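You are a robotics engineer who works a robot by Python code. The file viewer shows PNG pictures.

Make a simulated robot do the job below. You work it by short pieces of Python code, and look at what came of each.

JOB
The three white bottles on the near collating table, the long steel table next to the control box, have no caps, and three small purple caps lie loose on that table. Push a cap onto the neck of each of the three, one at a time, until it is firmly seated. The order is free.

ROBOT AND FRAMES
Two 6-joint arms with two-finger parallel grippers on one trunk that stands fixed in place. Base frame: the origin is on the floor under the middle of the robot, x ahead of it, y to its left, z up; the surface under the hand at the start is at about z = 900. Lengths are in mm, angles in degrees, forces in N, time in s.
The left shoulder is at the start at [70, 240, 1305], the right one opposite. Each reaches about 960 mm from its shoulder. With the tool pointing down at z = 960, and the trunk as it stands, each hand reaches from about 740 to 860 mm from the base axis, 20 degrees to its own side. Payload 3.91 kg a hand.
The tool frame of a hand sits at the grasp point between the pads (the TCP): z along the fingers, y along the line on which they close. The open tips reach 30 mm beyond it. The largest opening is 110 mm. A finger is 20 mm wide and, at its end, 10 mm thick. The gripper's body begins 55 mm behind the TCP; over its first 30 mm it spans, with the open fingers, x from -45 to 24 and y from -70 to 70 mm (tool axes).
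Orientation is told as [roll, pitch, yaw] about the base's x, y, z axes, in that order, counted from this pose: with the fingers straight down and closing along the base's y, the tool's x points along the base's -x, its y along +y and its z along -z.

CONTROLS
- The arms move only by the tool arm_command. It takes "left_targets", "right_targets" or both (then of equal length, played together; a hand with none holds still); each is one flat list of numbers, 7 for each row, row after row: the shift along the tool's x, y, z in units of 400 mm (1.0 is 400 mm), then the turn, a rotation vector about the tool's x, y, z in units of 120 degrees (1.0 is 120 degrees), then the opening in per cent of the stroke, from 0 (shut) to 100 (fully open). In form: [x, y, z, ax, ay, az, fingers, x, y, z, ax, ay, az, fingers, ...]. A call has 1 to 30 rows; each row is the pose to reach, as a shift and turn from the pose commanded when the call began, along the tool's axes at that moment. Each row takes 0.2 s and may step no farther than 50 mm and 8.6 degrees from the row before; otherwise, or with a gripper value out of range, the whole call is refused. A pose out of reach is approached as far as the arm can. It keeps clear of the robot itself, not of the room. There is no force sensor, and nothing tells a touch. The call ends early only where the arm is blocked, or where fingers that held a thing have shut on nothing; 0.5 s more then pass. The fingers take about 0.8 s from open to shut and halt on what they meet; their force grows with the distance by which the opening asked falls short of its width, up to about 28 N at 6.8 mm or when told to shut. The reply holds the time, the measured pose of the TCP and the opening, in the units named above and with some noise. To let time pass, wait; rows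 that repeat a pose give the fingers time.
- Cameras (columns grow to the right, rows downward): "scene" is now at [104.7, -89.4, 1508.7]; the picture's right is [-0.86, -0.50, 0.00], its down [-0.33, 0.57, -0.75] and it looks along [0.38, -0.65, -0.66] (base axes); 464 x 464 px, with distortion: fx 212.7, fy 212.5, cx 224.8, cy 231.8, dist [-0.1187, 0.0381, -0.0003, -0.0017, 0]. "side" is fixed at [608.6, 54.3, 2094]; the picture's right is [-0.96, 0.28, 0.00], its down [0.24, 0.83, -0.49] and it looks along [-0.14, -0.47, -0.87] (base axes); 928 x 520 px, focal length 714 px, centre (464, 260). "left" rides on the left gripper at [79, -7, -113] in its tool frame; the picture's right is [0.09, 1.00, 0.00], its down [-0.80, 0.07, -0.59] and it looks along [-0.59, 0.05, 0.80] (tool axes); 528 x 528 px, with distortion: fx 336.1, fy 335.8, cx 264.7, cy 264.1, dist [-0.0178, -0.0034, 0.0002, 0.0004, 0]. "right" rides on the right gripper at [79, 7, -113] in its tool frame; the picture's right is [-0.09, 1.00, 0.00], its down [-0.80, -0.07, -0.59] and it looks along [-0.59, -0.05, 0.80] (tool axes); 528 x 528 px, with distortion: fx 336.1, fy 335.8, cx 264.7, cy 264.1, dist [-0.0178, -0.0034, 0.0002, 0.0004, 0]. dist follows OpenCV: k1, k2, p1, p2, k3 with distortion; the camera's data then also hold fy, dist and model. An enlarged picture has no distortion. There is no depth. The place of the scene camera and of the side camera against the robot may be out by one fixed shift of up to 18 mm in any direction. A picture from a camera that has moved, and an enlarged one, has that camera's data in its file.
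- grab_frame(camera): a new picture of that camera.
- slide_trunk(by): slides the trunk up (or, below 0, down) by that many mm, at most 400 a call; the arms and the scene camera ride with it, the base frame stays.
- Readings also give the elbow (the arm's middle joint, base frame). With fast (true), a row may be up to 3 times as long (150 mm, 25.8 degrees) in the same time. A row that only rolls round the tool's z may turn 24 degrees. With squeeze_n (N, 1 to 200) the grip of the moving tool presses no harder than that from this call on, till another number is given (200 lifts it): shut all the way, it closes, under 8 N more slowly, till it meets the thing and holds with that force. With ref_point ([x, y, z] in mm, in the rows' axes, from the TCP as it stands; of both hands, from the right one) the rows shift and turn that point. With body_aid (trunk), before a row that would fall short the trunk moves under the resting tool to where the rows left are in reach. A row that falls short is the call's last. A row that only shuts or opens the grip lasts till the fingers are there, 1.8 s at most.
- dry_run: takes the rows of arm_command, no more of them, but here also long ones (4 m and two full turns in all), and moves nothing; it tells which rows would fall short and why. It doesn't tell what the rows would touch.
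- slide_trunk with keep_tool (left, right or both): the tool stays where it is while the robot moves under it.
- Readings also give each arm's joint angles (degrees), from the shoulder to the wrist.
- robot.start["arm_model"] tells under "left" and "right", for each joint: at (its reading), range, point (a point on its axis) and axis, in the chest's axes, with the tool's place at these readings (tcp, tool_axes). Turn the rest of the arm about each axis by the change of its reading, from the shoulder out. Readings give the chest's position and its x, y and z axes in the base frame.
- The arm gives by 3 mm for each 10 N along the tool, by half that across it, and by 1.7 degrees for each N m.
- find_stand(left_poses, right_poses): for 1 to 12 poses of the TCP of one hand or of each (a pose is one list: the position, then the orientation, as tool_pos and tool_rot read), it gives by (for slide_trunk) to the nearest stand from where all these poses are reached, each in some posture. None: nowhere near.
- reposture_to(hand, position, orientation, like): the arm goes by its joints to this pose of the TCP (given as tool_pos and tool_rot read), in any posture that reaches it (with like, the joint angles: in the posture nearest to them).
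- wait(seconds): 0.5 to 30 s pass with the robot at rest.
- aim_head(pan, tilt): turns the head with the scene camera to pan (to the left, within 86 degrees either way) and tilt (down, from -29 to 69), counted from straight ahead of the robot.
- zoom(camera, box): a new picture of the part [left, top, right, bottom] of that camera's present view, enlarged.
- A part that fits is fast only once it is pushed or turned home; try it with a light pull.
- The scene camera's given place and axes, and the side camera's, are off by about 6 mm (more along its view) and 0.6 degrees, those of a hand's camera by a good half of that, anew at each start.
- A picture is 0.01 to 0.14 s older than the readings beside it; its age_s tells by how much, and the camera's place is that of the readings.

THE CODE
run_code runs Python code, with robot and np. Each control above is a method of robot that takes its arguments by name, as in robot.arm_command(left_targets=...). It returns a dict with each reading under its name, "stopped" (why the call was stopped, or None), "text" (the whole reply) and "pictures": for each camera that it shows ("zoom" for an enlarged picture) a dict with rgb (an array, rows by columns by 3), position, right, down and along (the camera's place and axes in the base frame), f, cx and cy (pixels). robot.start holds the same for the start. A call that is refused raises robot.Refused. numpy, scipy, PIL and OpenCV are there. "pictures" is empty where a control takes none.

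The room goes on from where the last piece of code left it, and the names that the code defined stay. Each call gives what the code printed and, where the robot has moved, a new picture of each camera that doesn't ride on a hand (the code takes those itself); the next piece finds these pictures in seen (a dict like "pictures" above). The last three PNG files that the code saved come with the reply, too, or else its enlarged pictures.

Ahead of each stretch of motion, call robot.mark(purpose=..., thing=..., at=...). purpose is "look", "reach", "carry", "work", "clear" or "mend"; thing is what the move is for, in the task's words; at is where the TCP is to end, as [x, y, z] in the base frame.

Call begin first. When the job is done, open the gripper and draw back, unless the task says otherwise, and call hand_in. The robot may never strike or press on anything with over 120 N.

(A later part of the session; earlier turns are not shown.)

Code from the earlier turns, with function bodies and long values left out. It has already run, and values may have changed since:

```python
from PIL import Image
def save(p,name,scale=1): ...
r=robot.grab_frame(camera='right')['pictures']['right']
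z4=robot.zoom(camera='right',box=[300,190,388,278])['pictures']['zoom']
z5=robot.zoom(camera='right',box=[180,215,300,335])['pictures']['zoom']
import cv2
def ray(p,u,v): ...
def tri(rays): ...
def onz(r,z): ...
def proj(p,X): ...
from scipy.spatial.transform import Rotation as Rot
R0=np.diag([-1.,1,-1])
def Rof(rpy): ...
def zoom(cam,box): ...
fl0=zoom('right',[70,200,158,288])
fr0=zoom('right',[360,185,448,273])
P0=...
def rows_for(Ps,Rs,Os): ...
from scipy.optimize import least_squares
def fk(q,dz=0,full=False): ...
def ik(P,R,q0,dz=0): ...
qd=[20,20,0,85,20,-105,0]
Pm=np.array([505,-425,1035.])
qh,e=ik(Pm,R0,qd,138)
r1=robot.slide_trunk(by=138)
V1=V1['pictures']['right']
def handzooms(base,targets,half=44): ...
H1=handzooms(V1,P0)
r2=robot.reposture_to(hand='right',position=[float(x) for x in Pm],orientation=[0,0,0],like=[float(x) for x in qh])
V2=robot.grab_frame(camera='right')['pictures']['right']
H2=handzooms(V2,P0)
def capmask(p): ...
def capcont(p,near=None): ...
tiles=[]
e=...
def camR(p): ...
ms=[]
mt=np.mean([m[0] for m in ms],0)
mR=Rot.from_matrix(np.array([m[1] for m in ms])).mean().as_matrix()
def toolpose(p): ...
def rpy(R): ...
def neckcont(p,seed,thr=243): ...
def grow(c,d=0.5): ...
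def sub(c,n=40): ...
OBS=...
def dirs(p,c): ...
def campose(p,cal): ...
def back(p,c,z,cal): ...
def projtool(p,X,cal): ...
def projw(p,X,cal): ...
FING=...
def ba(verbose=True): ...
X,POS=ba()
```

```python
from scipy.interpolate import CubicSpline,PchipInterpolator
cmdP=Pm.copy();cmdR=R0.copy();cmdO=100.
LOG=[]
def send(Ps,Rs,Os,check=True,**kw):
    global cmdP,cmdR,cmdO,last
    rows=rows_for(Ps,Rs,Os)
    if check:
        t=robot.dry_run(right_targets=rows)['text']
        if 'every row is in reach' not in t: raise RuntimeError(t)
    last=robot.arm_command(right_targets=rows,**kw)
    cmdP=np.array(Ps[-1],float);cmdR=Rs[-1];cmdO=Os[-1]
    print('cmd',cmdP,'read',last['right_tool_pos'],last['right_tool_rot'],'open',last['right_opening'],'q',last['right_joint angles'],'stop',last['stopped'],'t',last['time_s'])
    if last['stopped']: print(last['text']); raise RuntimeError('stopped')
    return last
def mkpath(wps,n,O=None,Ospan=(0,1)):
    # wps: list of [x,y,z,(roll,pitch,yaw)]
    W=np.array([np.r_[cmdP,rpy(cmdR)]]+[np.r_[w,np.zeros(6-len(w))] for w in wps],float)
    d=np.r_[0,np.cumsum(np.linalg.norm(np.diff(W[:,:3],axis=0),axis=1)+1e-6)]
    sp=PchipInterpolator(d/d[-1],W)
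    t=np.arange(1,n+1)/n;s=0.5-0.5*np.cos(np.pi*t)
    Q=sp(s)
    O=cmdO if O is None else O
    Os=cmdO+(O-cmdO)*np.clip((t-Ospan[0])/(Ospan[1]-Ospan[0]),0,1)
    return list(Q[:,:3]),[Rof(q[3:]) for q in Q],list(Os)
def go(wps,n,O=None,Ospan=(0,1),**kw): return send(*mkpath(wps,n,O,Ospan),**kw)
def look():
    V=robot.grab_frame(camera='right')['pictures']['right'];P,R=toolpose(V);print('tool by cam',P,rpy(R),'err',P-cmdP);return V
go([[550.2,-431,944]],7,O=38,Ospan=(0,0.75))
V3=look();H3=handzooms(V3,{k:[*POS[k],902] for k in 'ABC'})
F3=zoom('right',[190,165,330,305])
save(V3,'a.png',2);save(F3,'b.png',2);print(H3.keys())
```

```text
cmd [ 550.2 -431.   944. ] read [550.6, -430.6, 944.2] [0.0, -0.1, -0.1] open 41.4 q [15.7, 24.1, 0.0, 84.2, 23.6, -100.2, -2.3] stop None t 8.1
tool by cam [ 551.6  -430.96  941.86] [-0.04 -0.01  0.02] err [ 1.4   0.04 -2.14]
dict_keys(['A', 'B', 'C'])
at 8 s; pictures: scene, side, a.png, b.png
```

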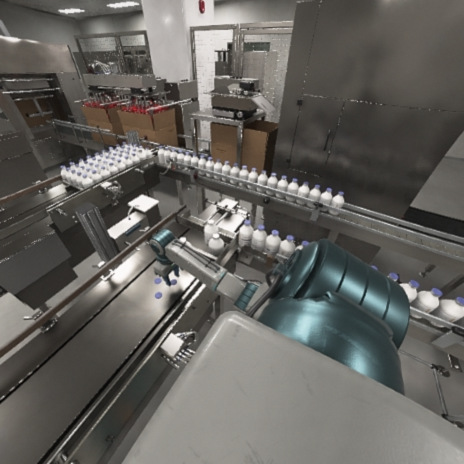

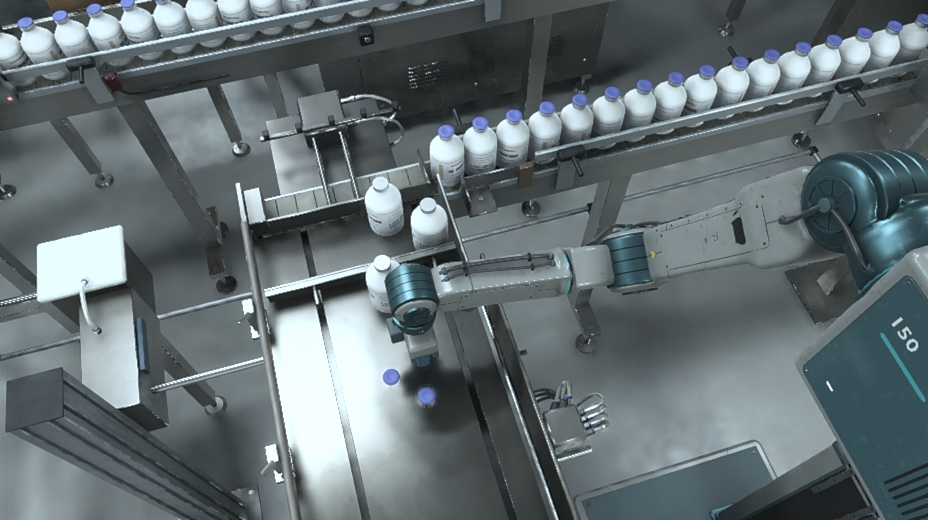

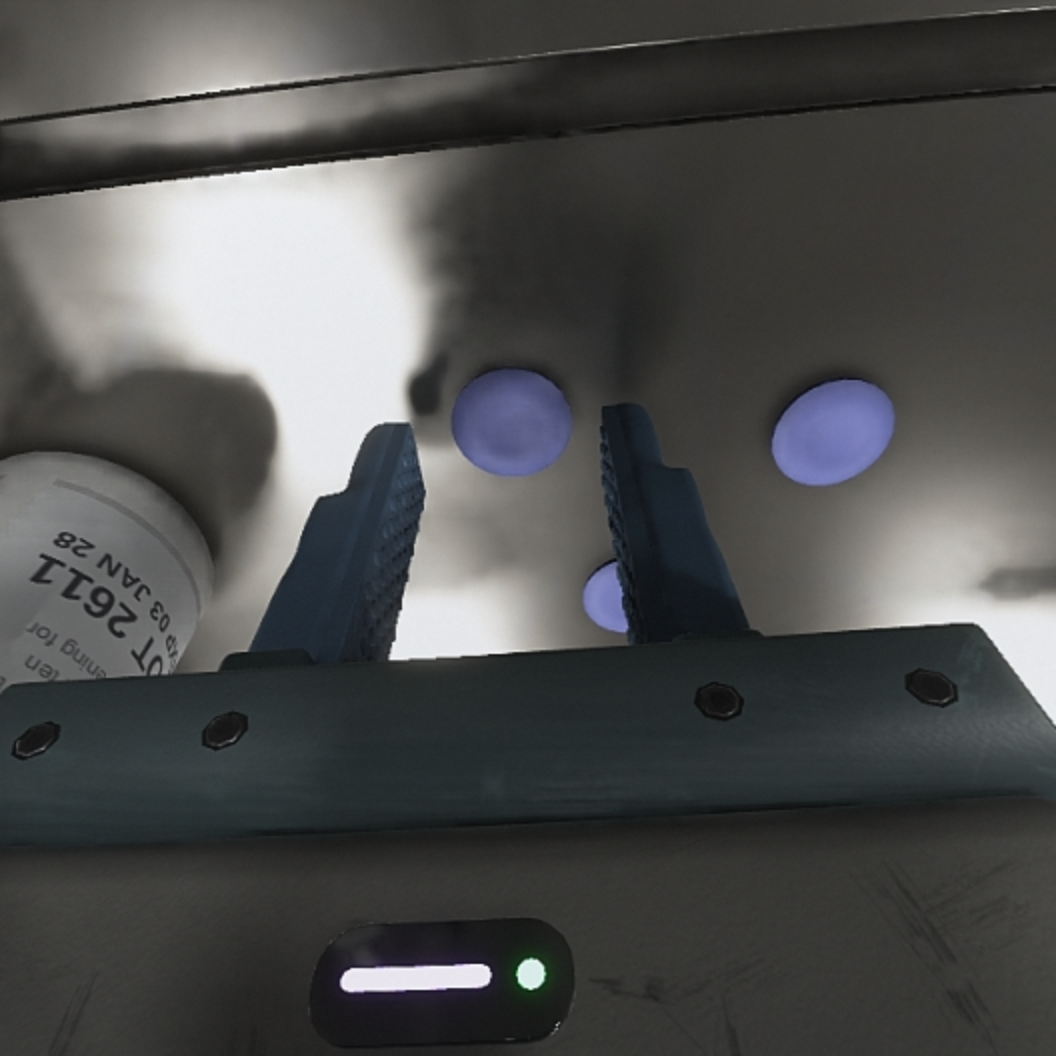

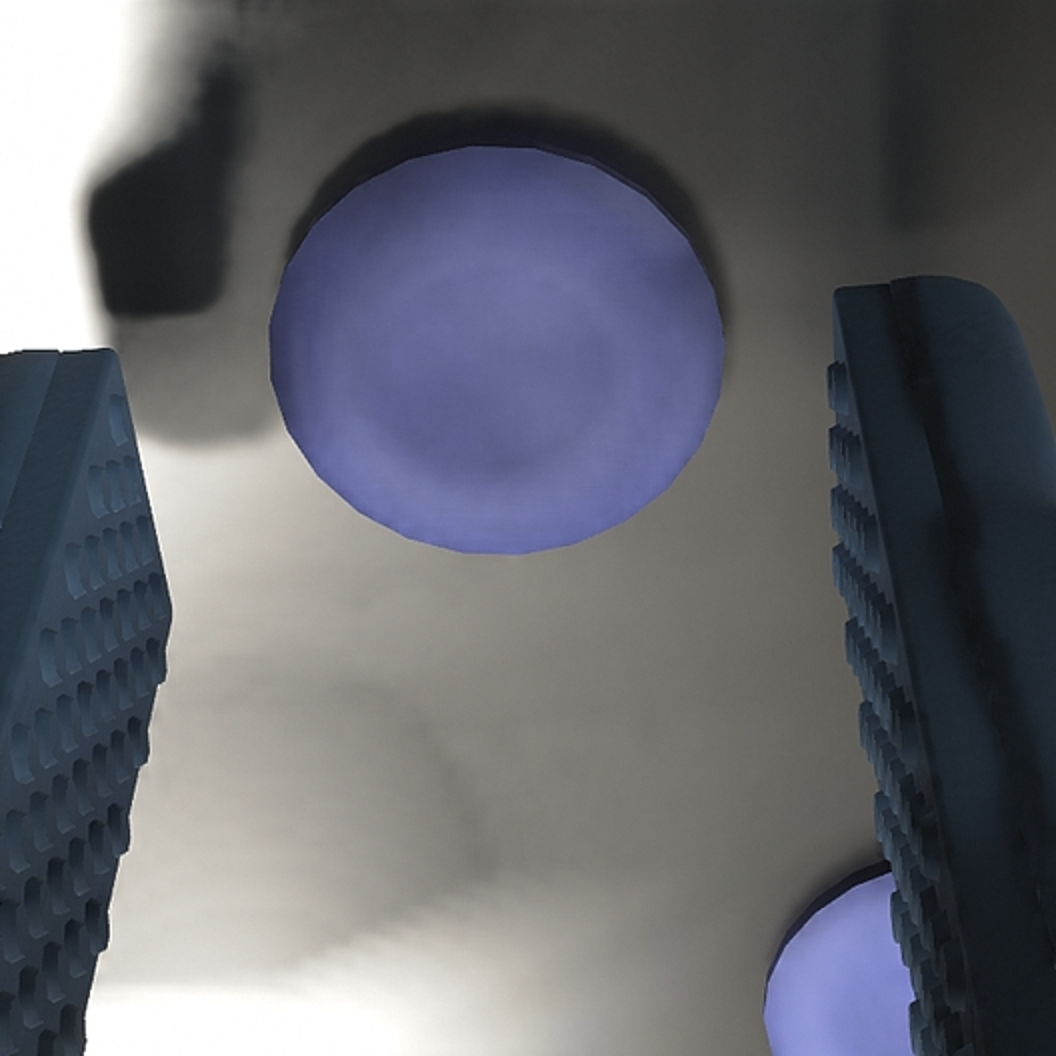

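```python
V3b=look()
for k,p in H3.items(): print(k,toolpose(p)[0])
print(toolpose(F3)[0])
OBS+=[('A',H3['A'],sub(grow(capcont(H3['A'])))),('C',H3['C'],sub(grow(capcont(H3['C']))))]
FING+=[(F3,(116/2,347/2),1,-20.8),(F3,(174/2,612/2),-1,-20.8),(F3,(833/2,288/2),1,20.8)]
def ba(verbose=True,sig=0.6):
    keys=sorted({o[0] for o in OBS})
    views=sorted({tuple(o[1]['position']) for o in OBS})
    n0=12+2*len(keys)
    x0=np.r_[np.zeros(6),903,15,1035,14,10,0.5,np.concatenate([P0[k[0]][:2] for k in keys]),np.zeros(6*len(views))]
    def f(x,show=False):
        cal=x[:6];dv=x[n0:].reshape(-1,6)
        res=[cal[:3]/0.4*0.1,cal[3:]/3*0.1,(dv/np.r_[[0.04]*3,[sig]*3]*0.1).ravel()]
        for k,p,c in OBS:
            z,rad=(x[6],x[7]) if k[0] in 'ABC' else (x[8],x[9])
            i=12+2*keys.index(k);W=back(p,c,z,cal+dv[views.index(tuple(p['position']))])
            e=np.linalg.norm(W[:,:2]-x[i:i+2],axis=1)-rad
            res.append(e*0.5*250/np.linalg.norm(W[0]-p['position']))
            if show: print(k,round(e.mean(),2),round(e.std(),2),end=' | ')
        for p,uv,s,y in FING:
            e=(projtool(p,[s*x[10],y+np.sign(y)*x[11],30],cal)[0]-uv)/p['f']*160
            res.append(e*1.5)
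            if show: print(e,end=' ')
        return np.concatenate(res)
    s=least_squares(f,x0,loss='soft_l1',f_scale=0.3);x=s.x
    if verbose:
        f(x,True);print('\ncal',x[:6],'cap z,r',x[6:8],'neck z,r',x[8:10],'w,off',x[10:12])
        for v,d in zip(views,x[n0:].reshape(-1,6)): print(np.array(v),d)
    pos={k:x[12+2*i:14+2*i] for i,k in enumerate(keys)};print(pos)
    return x,pos
X,POS=ba();cal=X[:6]
def fit_tool(p,c,rad,cal,tilt=False,z0=35):
    # circle of known radius in the tool frame
    R=mR@Rot.from_rotvec(cal[:3],degrees=True).as_matrix();o=mt+cal[3:6];d=dirs(p,c)@R.T
    def f(x):
        n=np.array([x[3],x[4],1.]) if tilt else np.array([0,0,1.])
        W=o+d*(((x[:3]-o)@n)/(d@n))[:,None]
        return np.linalg.norm(W-x[:3],axis=1)-rad
    m=o+d.mean(0)*(z0-o[2])/d.mean(0)[2]
    s=least_squares(f,np.r_[m,0,0] if tilt else m,loss='soft_l1',f_scale=0.1)
    x=s.x.copy()
    if tilt: x[3:]=np.degrees(np.arctan(x[3:]))
    return x,round(float(s.fun.std()),3)
print(fit_tool(H3['A'],grow(capcont(H3['A'])),X[7],cal),fit_tool(F3,grow(capcont(F3,[250,170])),X[7],cal,True))
```

```text
tool by cam [ 551.6  -430.96  941.86] [-0.04 -0.01  0.02] err [ 1.4   0.04 -2.14]
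A [ 551.6  -430.96  941.86]
B [ 551.6  -430.96  941.86]
C [ 551.6  -430.96  941.86]
[ 551.6  -430.96  941.86]
A 0.05 0.12 | B 0.11 0.09 | C 0.04 0.15 | A 0.06 0.08 | B 0.04 0.08 | C 0.02 0.09 | A 0.05 0.09 | B 0.07 0.1 | 1 -0.01 0.1 | 1 -0.0 0.09 | 2 0.01 0.08 | A -0.29 0.47 | C 0.08 0.07 | [ 0.01 -0.12] [ 0.04 -0.02] [-0.    0.04] [ 0.09 -0.12] [-0.02 -0.  ] [-0.03  0.17] [-0.08  0.06] 
cal [ 0.26 -0.03 -0.08 -2.18  3.99  6.5 ] cap z,r [897.49  15.08] neck z,r [1030.64   13.82] w,off [9.68 0.76]
[ 341.9 -504.4 1283.2] [ 0.   -0.   -0.01  0.13 -0.1   0.26]
[ 342.2 -503.7 1420.9] [-0.03  0.03 -0.01 -0.52  0.15 -0.68]
[ 425.5 -417.8 1149.1] [ 0.03  0.02 -0.05 -0.71  0.44  1.61]
[ 471.8 -423.1 1055.5] [ 0.   -0.06  0.06  0.86 -0.5  -0.21]
{'1': array([ 579.51, -551.31]), '2': array([ 474.97, -643.15]), 'A': array([ 551.86, -431.17]), 'B': array([ 612.12, -400.86]), 'C': array([ 561.49, -350.46])}
(array([-2.69,  0.17, 47.38]), 0.456) (array([-0.88,  0.16, 44.61, -0.59, -1.17]), 0.179)
at 8 s; pictures: none, as the robot has not moved
```

```python
from scipy.ndimage import map_coordinates,gaussian_filter
def edge_refine(p,c0,kind='cap',w=8,n=72,smooth=1.0,ell=True):
    a=p['rgb'].astype(float)
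    g=(a[...,2]-0.5*(a[...,1]+a[...,0])) if kind=='cap' else a.mean(2)
    g=gaussian_filter(g,smooth)
    if ell:
        (cx,cy),(A,B),th=cv2.fitEllipse(c0.astype(np.float32));th=np.radians(th)
        t=np.linspace(0,2*np.pi,n,endpoint=False)
        Rm=np.array([[np.cos(th),-np.sin(th)],[np.sin(th),np.cos(th)]])
        c=np.c_[A/2*np.cos(t),B/2*np.sin(t)]@Rm.T+[cx,cy]
    else: c=c0
    tg=np.roll(c,-1,0)-np.roll(c,1,0);nr=np.c_[tg[:,1],-tg[:,0]];nr/=np.linalg.norm(nr,axis=1,keepdims=True)
    nr*=np.sign(((c-c.mean(0))*nr).sum(1))[:,None]
    s=np.arange(-w,w+.01,0.1);out=[]
    for q,m in zip(c,nr):
        pts=q+s[:,None]*m
        v=map_coordinates(g,[pts[:,1]+0.7*m[1],pts[:,0]+0.7*m[0]],order=1,mode='nearest')-map_coordinates(g,[pts[:,1]-0.7*m[1],pts[:,0]-0.7*m[0]],order=1,mode='nearest')
        out.append(pts[np.argmin(v) if kind!='abs' else np.argmax(abs(v))])
    return np.array(out)
def capmask(p):
    a=gaussian_filter(p['rgb'].astype(float),(1,1,0))
    m=((a[...,2]-a[...,1])>17)&((a[...,1]-a[...,0])<0.33*(a[...,2]-a[...,1])+3)&(a[...,2]>55)
    return cv2.morphologyEx(m.astype(np.uint8),cv2.MORPH_OPEN,np.ones((5,5)))
def capedge(p,near=None): return edge_refine(p,capcont(p,near))
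def draw(p,*cs):
    im=p['rgb'].copy()
    for c,col in zip(cs,[(255,0,0),(0,200,0),(255,160,0),(0,255,255)]):
        for q in c: cv2.circle(im,(int(round(q[0])),int(round(q[1]))),1,col,-1)
    return im
OBS=[(k,p,capedge(p,c.mean(0)) if k in 'ABC' else edge_refine(p,c,'neck',3)) for k,p,c in OBS]
X,POS=ba();cal=X[:6]
c=capedge(H3['A'])
print(fit_tool(H3['A'],c,X[7],cal),fit_tool(F3,capedge(F3,[250,170]),X[7],cal,True))
Image.fromarray(np.hstack([draw(H3['A'],c),draw(H3['C'],capedge(H3['C']))])).save('a.png')
sc=seen['scene'];u,v=proj(sc,[550,-431,912]);save(zoom('scene',[u-39,v-39,u+39,v+39]),'b.png',2)
```

```text
A 0.03 0.05 | B 0.03 0.06 | C 0.03 0.06 | A 0.02 0.05 | B 0.01 0.05 | C -0.02 0.08 | A 0.0 0.06 | B 0.02 0.06 | 1 -0.0 0.06 | 1 -0.0 0.06 | 2 0.01 0.06 | A -0.01 0.04 | C -0.01 0.04 | [-0.01 -0.11] [0.02 0.  ] [-0.02  0.04] [ 0.03 -0.15] [ 0.01 -0.  ] [-0.02  0.17] [-0.    0.05] 
cal [ 0.14  0.2  -0.03 -1.76  3.33  6.51] cap z,r [900.32  15.  ] neck z,r [1031.94   13.87] w,off [9.7 0.8]
[ 341.9 -504.4 1283.2] [ 0.01 -0.01 -0.    0.29 -0.19  0.2 ]
[ 342.2 -503.7 1420.9] [-0.01 -0.   -0.   -0.21 -0.32 -0.19]
[ 425.5 -417.8 1149.1] [ 0.01  0.01 -0.01 -0.46  0.41  0.75]
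[ 471.8 -423.1 1055.5] [-0.    0.    0.02  0.34  0.11 -0.71]
{'1': array([ 578.75, -550.71]), '2': array([ 474.52, -642.13]), 'A': array([ 550.91, -430.62]), 'B': array([ 610.97, -400.43]), 'C': array([ 560.67, -350.44])}
(array([ 0.33,  0.23, 42.33]), 0.041) (array([ 0.34,  0.23, 42.36, -0.09, -0.14]), 0.044)
at 8 s; pictures: a.png, b.png
```

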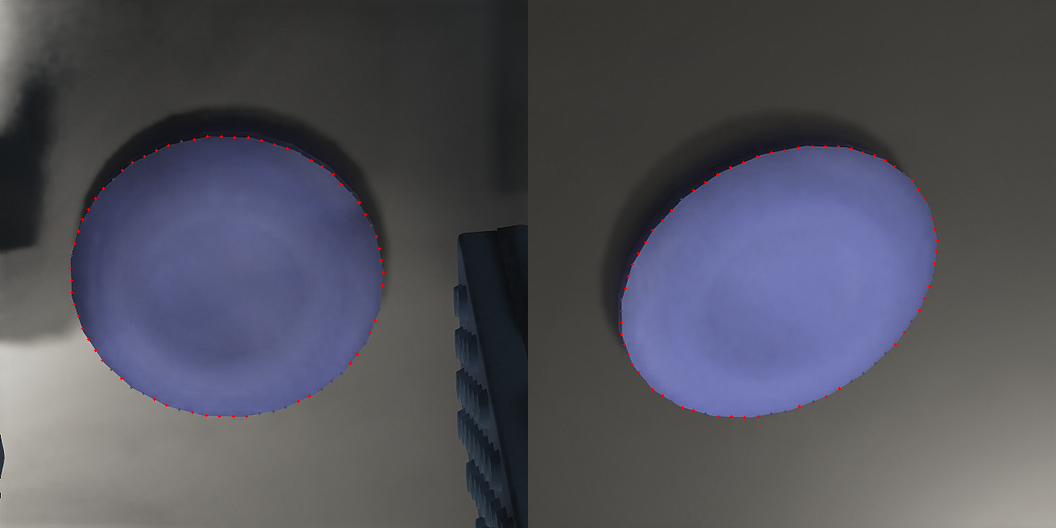

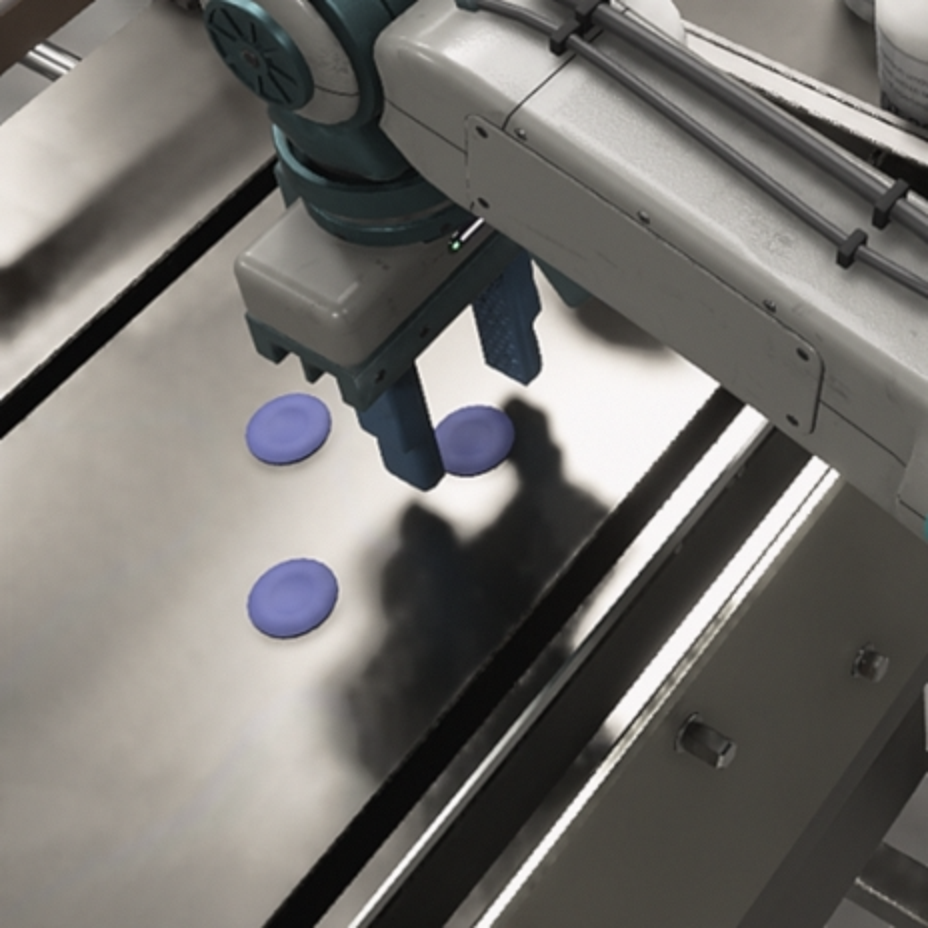

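```python
RC=X[7];RN=X[9]
go([[549.9,-430.8,930.2]],3)
V4=look()
BOX=[206,178,306,278]
F4=zoom('right',BOX);c=capedge(F4)
print(fit_tool(F4,c,RC,cal),fit_tool(F4,c,RC,cal,True))
Image.fromarray(draw(F4,c)).resize((1056,1056),Image.BICUBIC).save('a.png')
save(zoom('right',[170,150,340,320]),'b.png',2)
```

```text
cmd [ 549.9 -430.8  930.2] read [549.9, -430.2, 930.0] [0.0, -0.1, -0.2] open 41.9 q [15.4, 23.6, 0.0, 82.6, 23.0, -98.3, -2.8] stop None t 9.3
tool by cam [ 550.09 -431.54  929.56] [-0.13 -0.    0.01] err [ 0.19 -0.74 -0.64]
(array([-0.32,  0.12, 28.95]), 0.038) (array([-0.34,  0.11, 28.99, -0.06, -0.04]), 0.038)
at 9 s; pictures: scene, side, a.png, b.png
```

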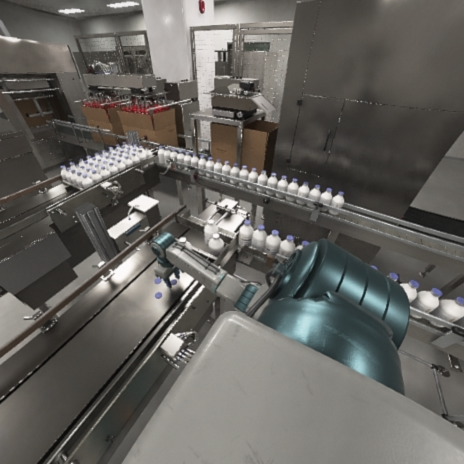

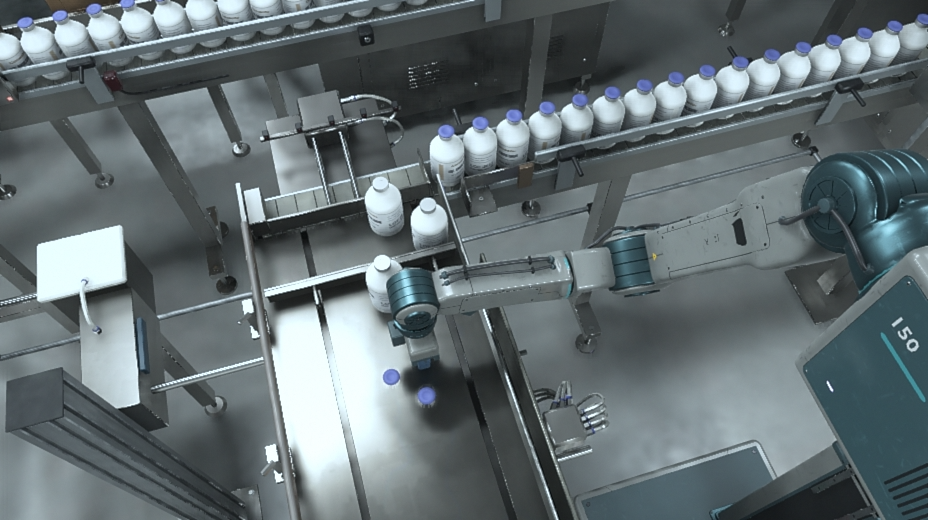

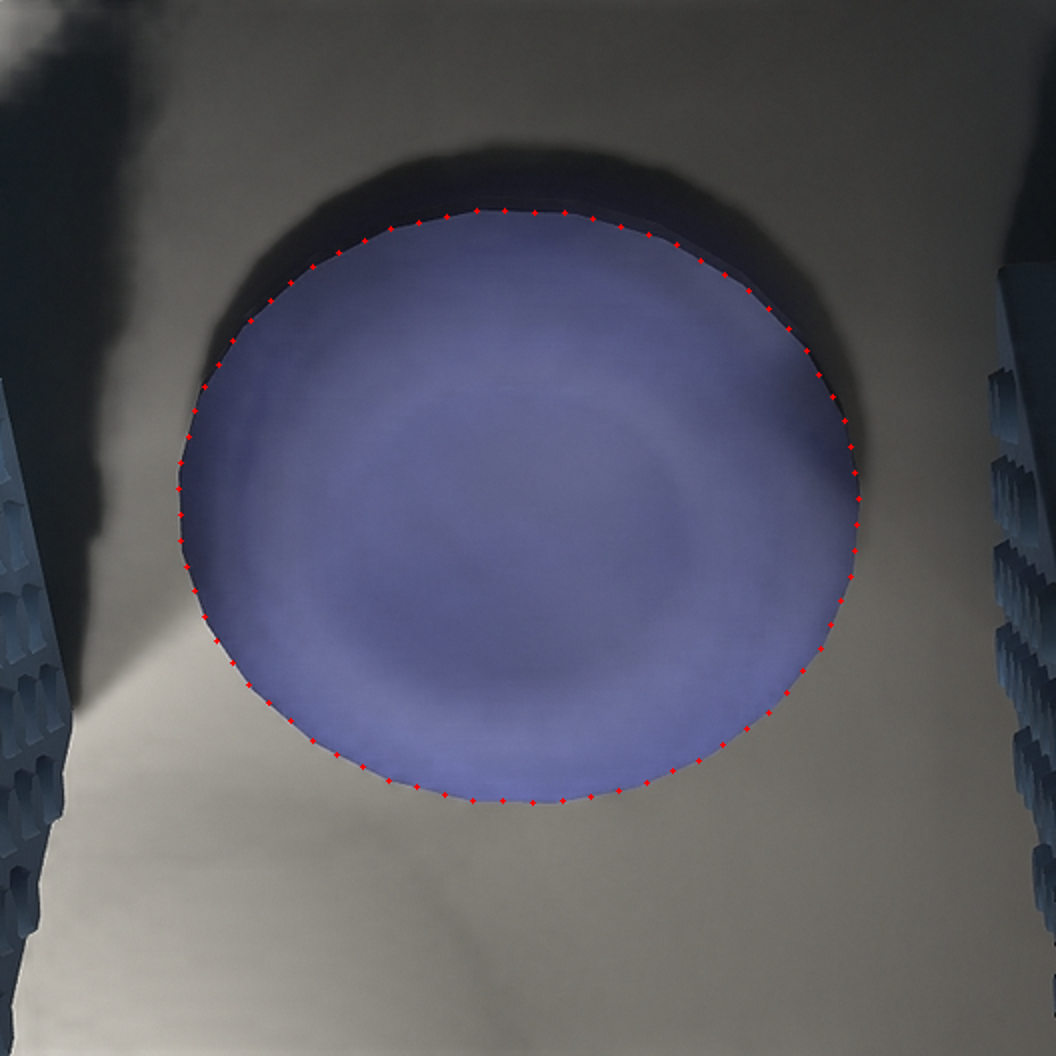

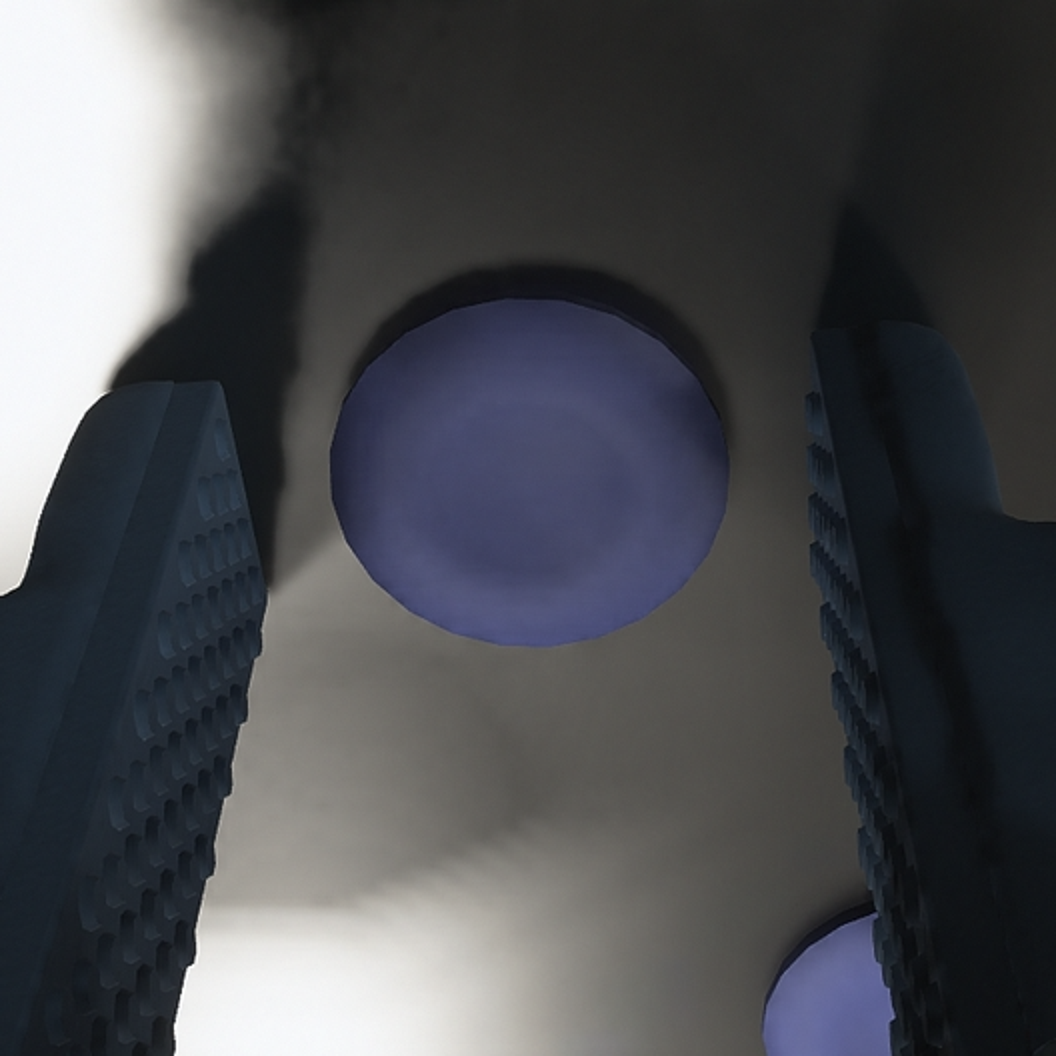

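```python
for g in (12,13,14,15,16,17):
    print(g,2*projtool(F3,[[-9.7,-21.6,30+2*g],[9.7,-21.6,30+2*g],[-9.7,21.6,30+2*g]],cal).ravel())
for h in (0,1,1.5,2,3,4,5,6,7,8): print(h,2*projtool(F4,[14.68,1.5,28.95+h],cal))
p=zoom('right',[215,160,303,248]);a=np.clip(p['rgb'].astype(float)*2.6,0,255).astype(np.uint8)
Image.fromarray(a[130:330,60:460]).resize((1400,700),Image.BICUBIC).save('a.png')
```

```text
12 [213.81 432.49 165.46 182.67 809.98 385.22]
13 [216.78 419.03 169.07 170.63 807.73 372.01]
14 [219.69 405.8  172.62 158.82 805.52 359.03]
15 [222.56 392.79 176.1  147.22 803.35 346.28]
16 [225.38 380.01 179.52 135.83 801.21 333.75]
17 [228.15 367.44 182.88 124.65 799.11 321.43]
0 [[513.74 208.37]]
1 [[514.25 198.03]]
1.5 [[514.5 192.9]]
2 [[514.75 187.8 ]]
3 [[515.25 177.68]]
4 [[515.74 167.66]]
5 [[516.23 157.76]]
6 [[516.71 147.95]]
7 [[517.18 138.25]]
8 [[517.65 128.66]]
at 9 s; pictures: a.png
```

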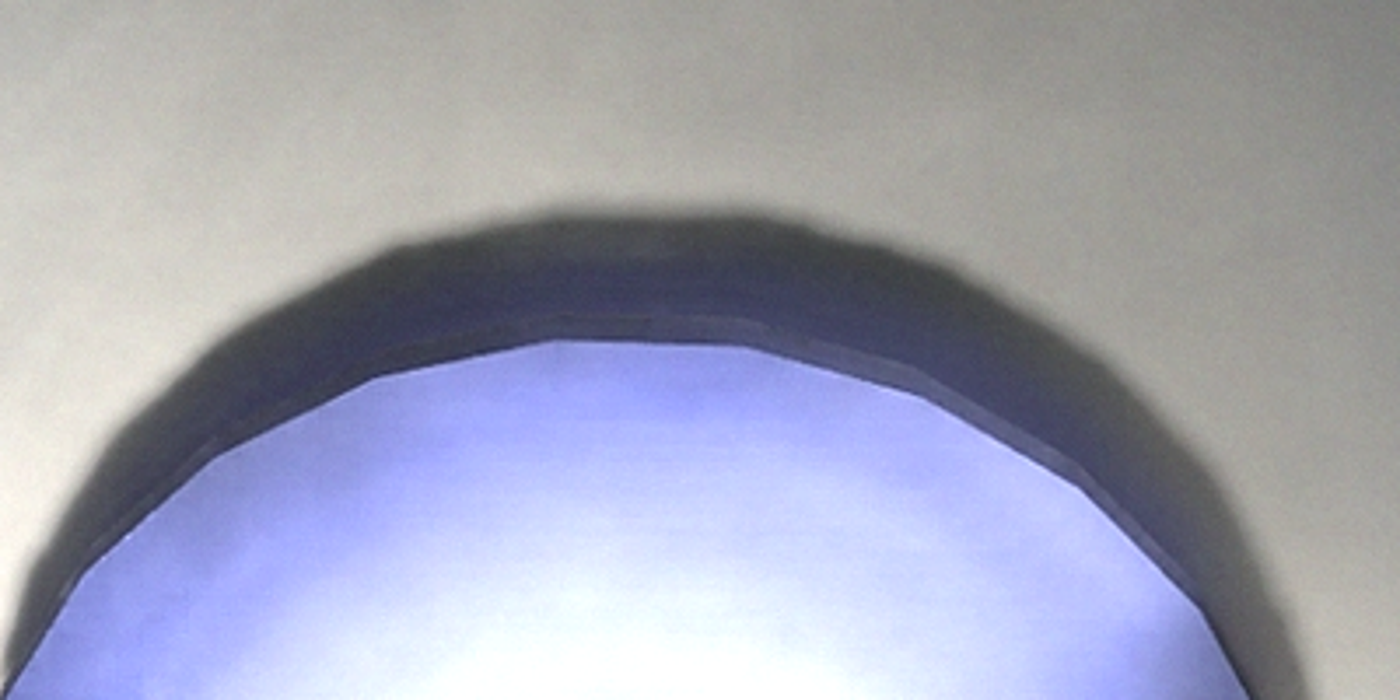

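```python
p=zoom('right',[160,180,248,268]);a=np.clip(255*(p['rgb']/255.)**0.55,0,255).astype(np.uint8)
a=cv2.resize(a,None,fx=2,fy=2,interpolation=cv2.INTER_CUBIC)
for g in (0,1,2,3):
    for q in 2*projtool(p,[[-9.7,-21.6,30+2*g],[9.7,-21.6,30+2*g],[10,-30,30+2*g]],cal): cv2.circle(a,(int(q[0]),int(q[1])),2,(255,0,0),-1)
Image.fromarray(a).save('a.png')
sc=seen['scene'];u,v=proj(sc,[550,-420,912]);p=zoom('scene',[u-20,v-20,u+20,v+20]);save(p,'b.png',2)
sc=seen['side'];u,v=proj(sc,[550,-405,905]);p=zoom('side',[u-36,v-20,u+36,v+20]);save(p,'c.png',1.3)
```

```text
at 9 s; pictures: a.png, b.png, c.png
```

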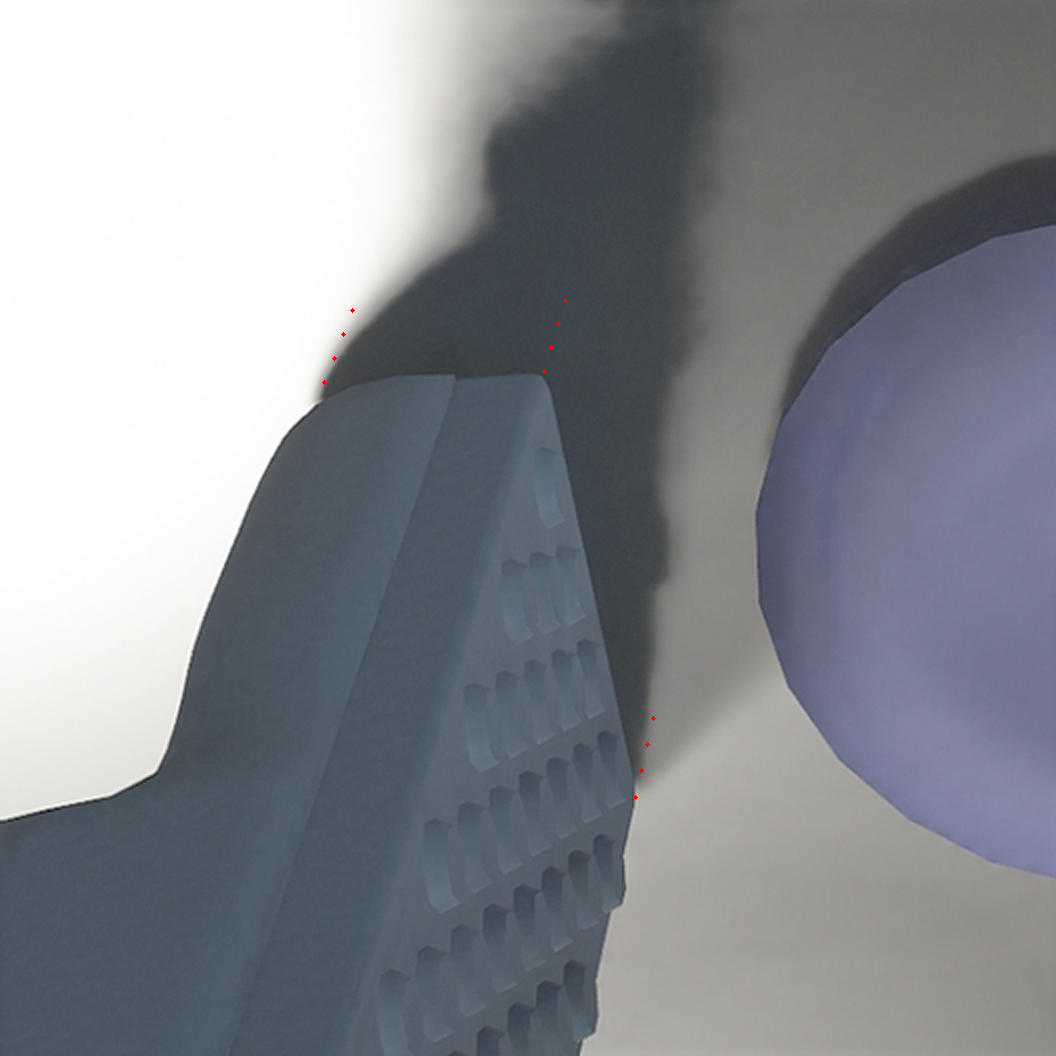

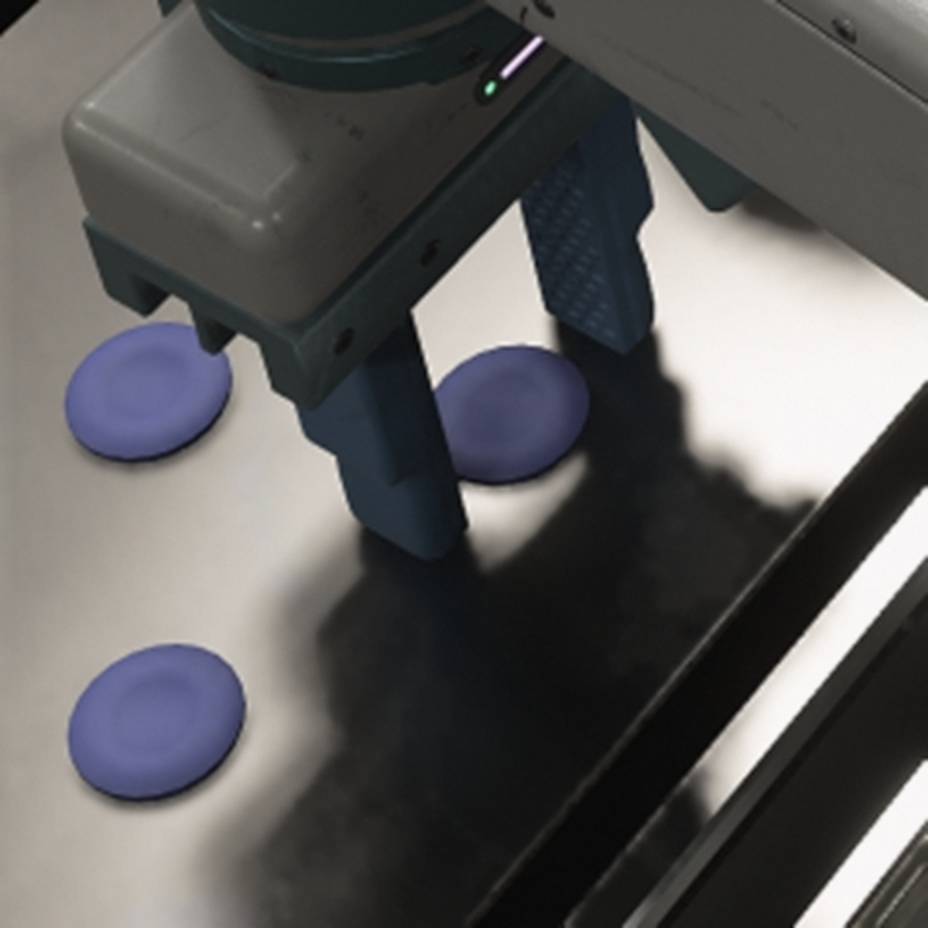

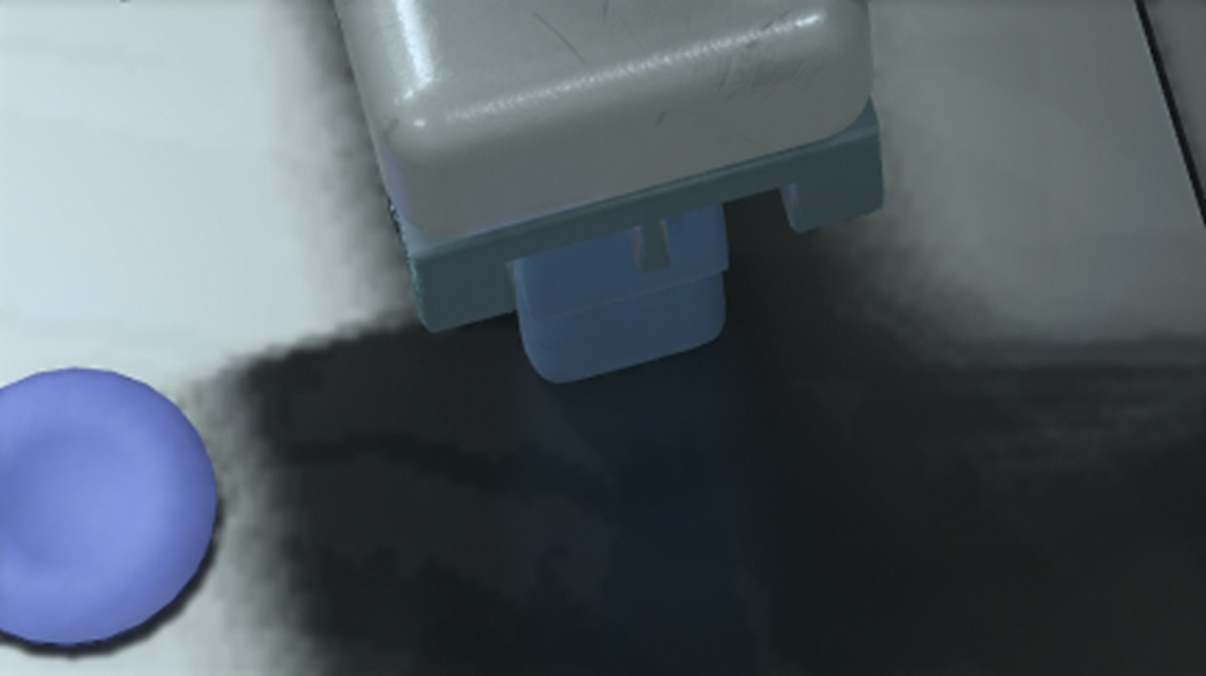

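```python
send([cmdP],[cmdR],[0],check=False,squeeze_n=15)
F5=zoom('right',BOX);c=capedge(F5)
print(fit_tool(F5,c,RC,cal),fit_tool(F5,c,RC,cal,True))
Image.fromarray(draw(F5,c)).resize((1056,1056),Image.BICUBIC).save('a.png')
```

```text
cmd [ 549.9 -430.8  930.2] read [550.4, -429.7, 930.0] [0.0, 0.2, -0.2] open 28.9 q [15.6, 23.4, 0.0, 82.4, 22.8, -98.5, -2.9] stop None t 10.6
(array([-0.5 , -0.11, 28.85]), 0.379) (array([-1.07, -0.15, 29.87, -1.34, -1.42]), 0.341)
at 11 s; pictures: scene, side, a.png
```

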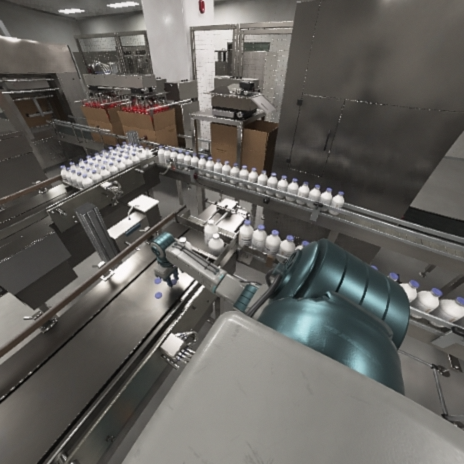

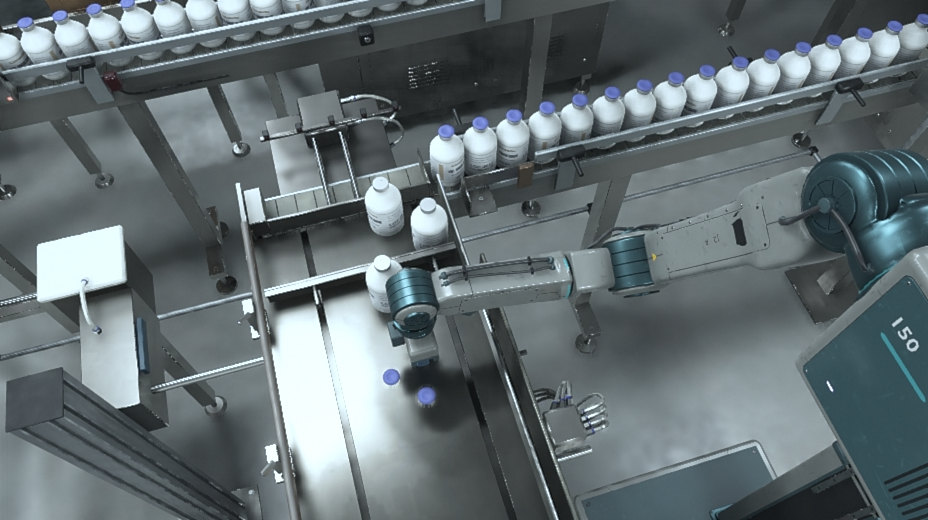

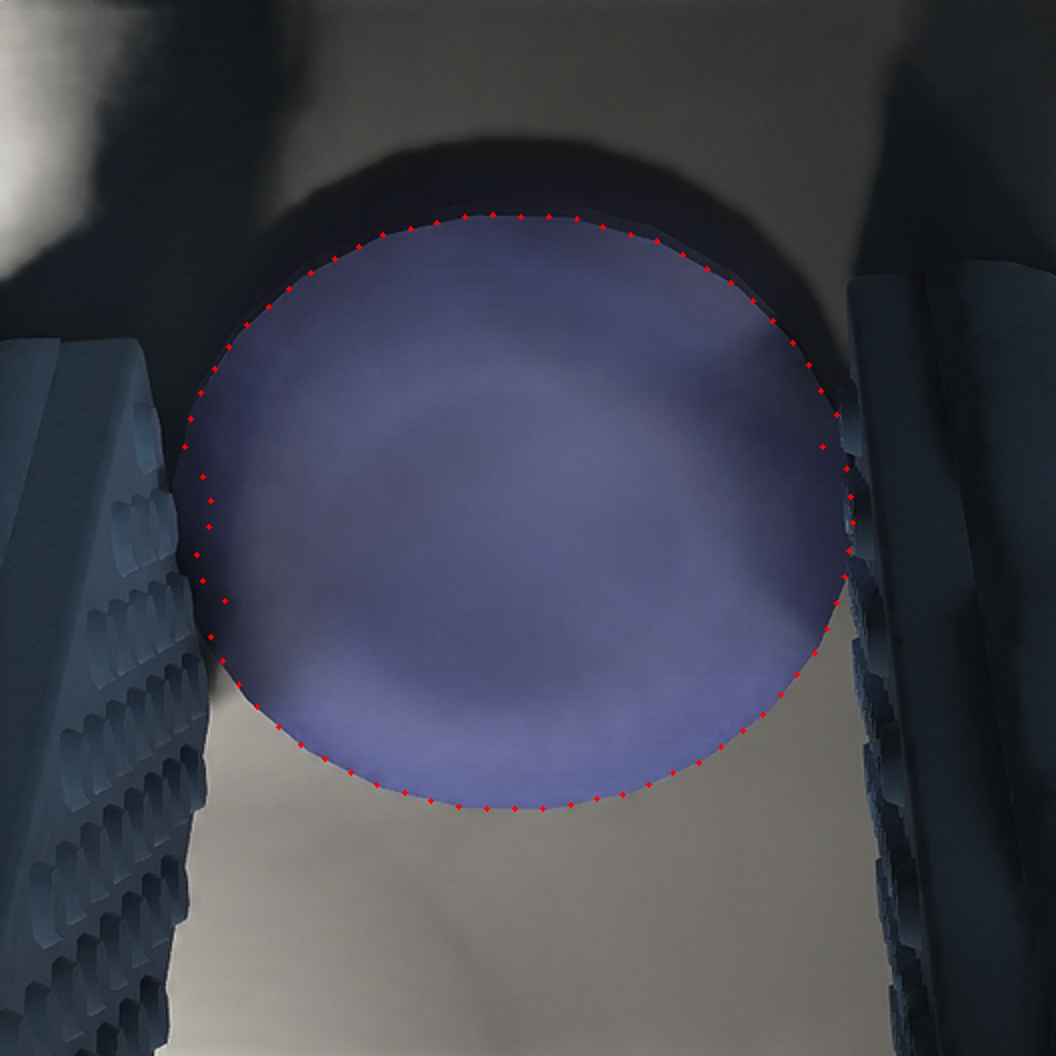

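```python
def chk(Ps,Rs):
    q=np.array(last['right_joint angles']);out=[]
    for P,R in zip(Ps,Rs):
        q,e=ik(P,R,q,138);out.append(round(q[5],1))
    st=np.linalg.norm(np.diff(np.vstack([cmdP,Ps]),axis=0),axis=1)
    print('q6',out,'maxstep',st.max().round(1));return min(out)
pa=mkpath([[550.5,-432,965],[556,-452,1035],[567,-500,1081],[577.6,-550.7,1088]],10)
m=chk(pa[0],pa[1]);print(np.array(pa[0]).round(0).tolist())
assert m>-114
robot.mark(purpose='carry',thing='first purple cap to the nearest bottle neck',at=[578,-551,1063])
send(*pa)
V6=look()
F6=zoom('right',BOX);N6=zoom('right',[206,135,306,235])
save(V6,'a.png',2);Image.fromarray(np.hstack([F6['rgb'],N6['rgb']])).resize((1584,792),Image.BICUBIC).save('b.png')
```

```text
q6 [np.float64(-99.0), np.float64(-101.2), np.float64(-104.4), np.float64(-107.9), np.float64(-110.8), np.float64(-112.6), np.float64(-112.3), np.float64(-111.2), np.float64(-110.2), np.float64(-109.8)] maxstep 37.4
[[550.0, -431.0, 936.0], [550.0, -431.0, 952.0], [551.0, -433.0, 977.0], [553.0, -441.0, 1009.0], [557.0, -455.0, 1040.0], [562.0, -478.0, 1068.0], [568.0, -505.0, 1082.0], [573.0, -528.0, 1087.0], [576.0, -545.0, 1088.0], [578.0, -551.0, 1088.0]]
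cmd [ 577.6 -550.7 1088. ] read [577.0, -548.1, 1086.5] [-0.1, 0.1, -0.2] open 28.3 q [27.5, 39.2, 0.0, 80.7, 36.6, -110.0, -6.1] stop None t 13.1
tool by cam [ 578.97 -549.92 1085.84] [-0.04  0.15 -0.1 ] err [ 1.37  0.78 -2.16]
at 13 s; pictures: scene, side, a.png, b.png
```

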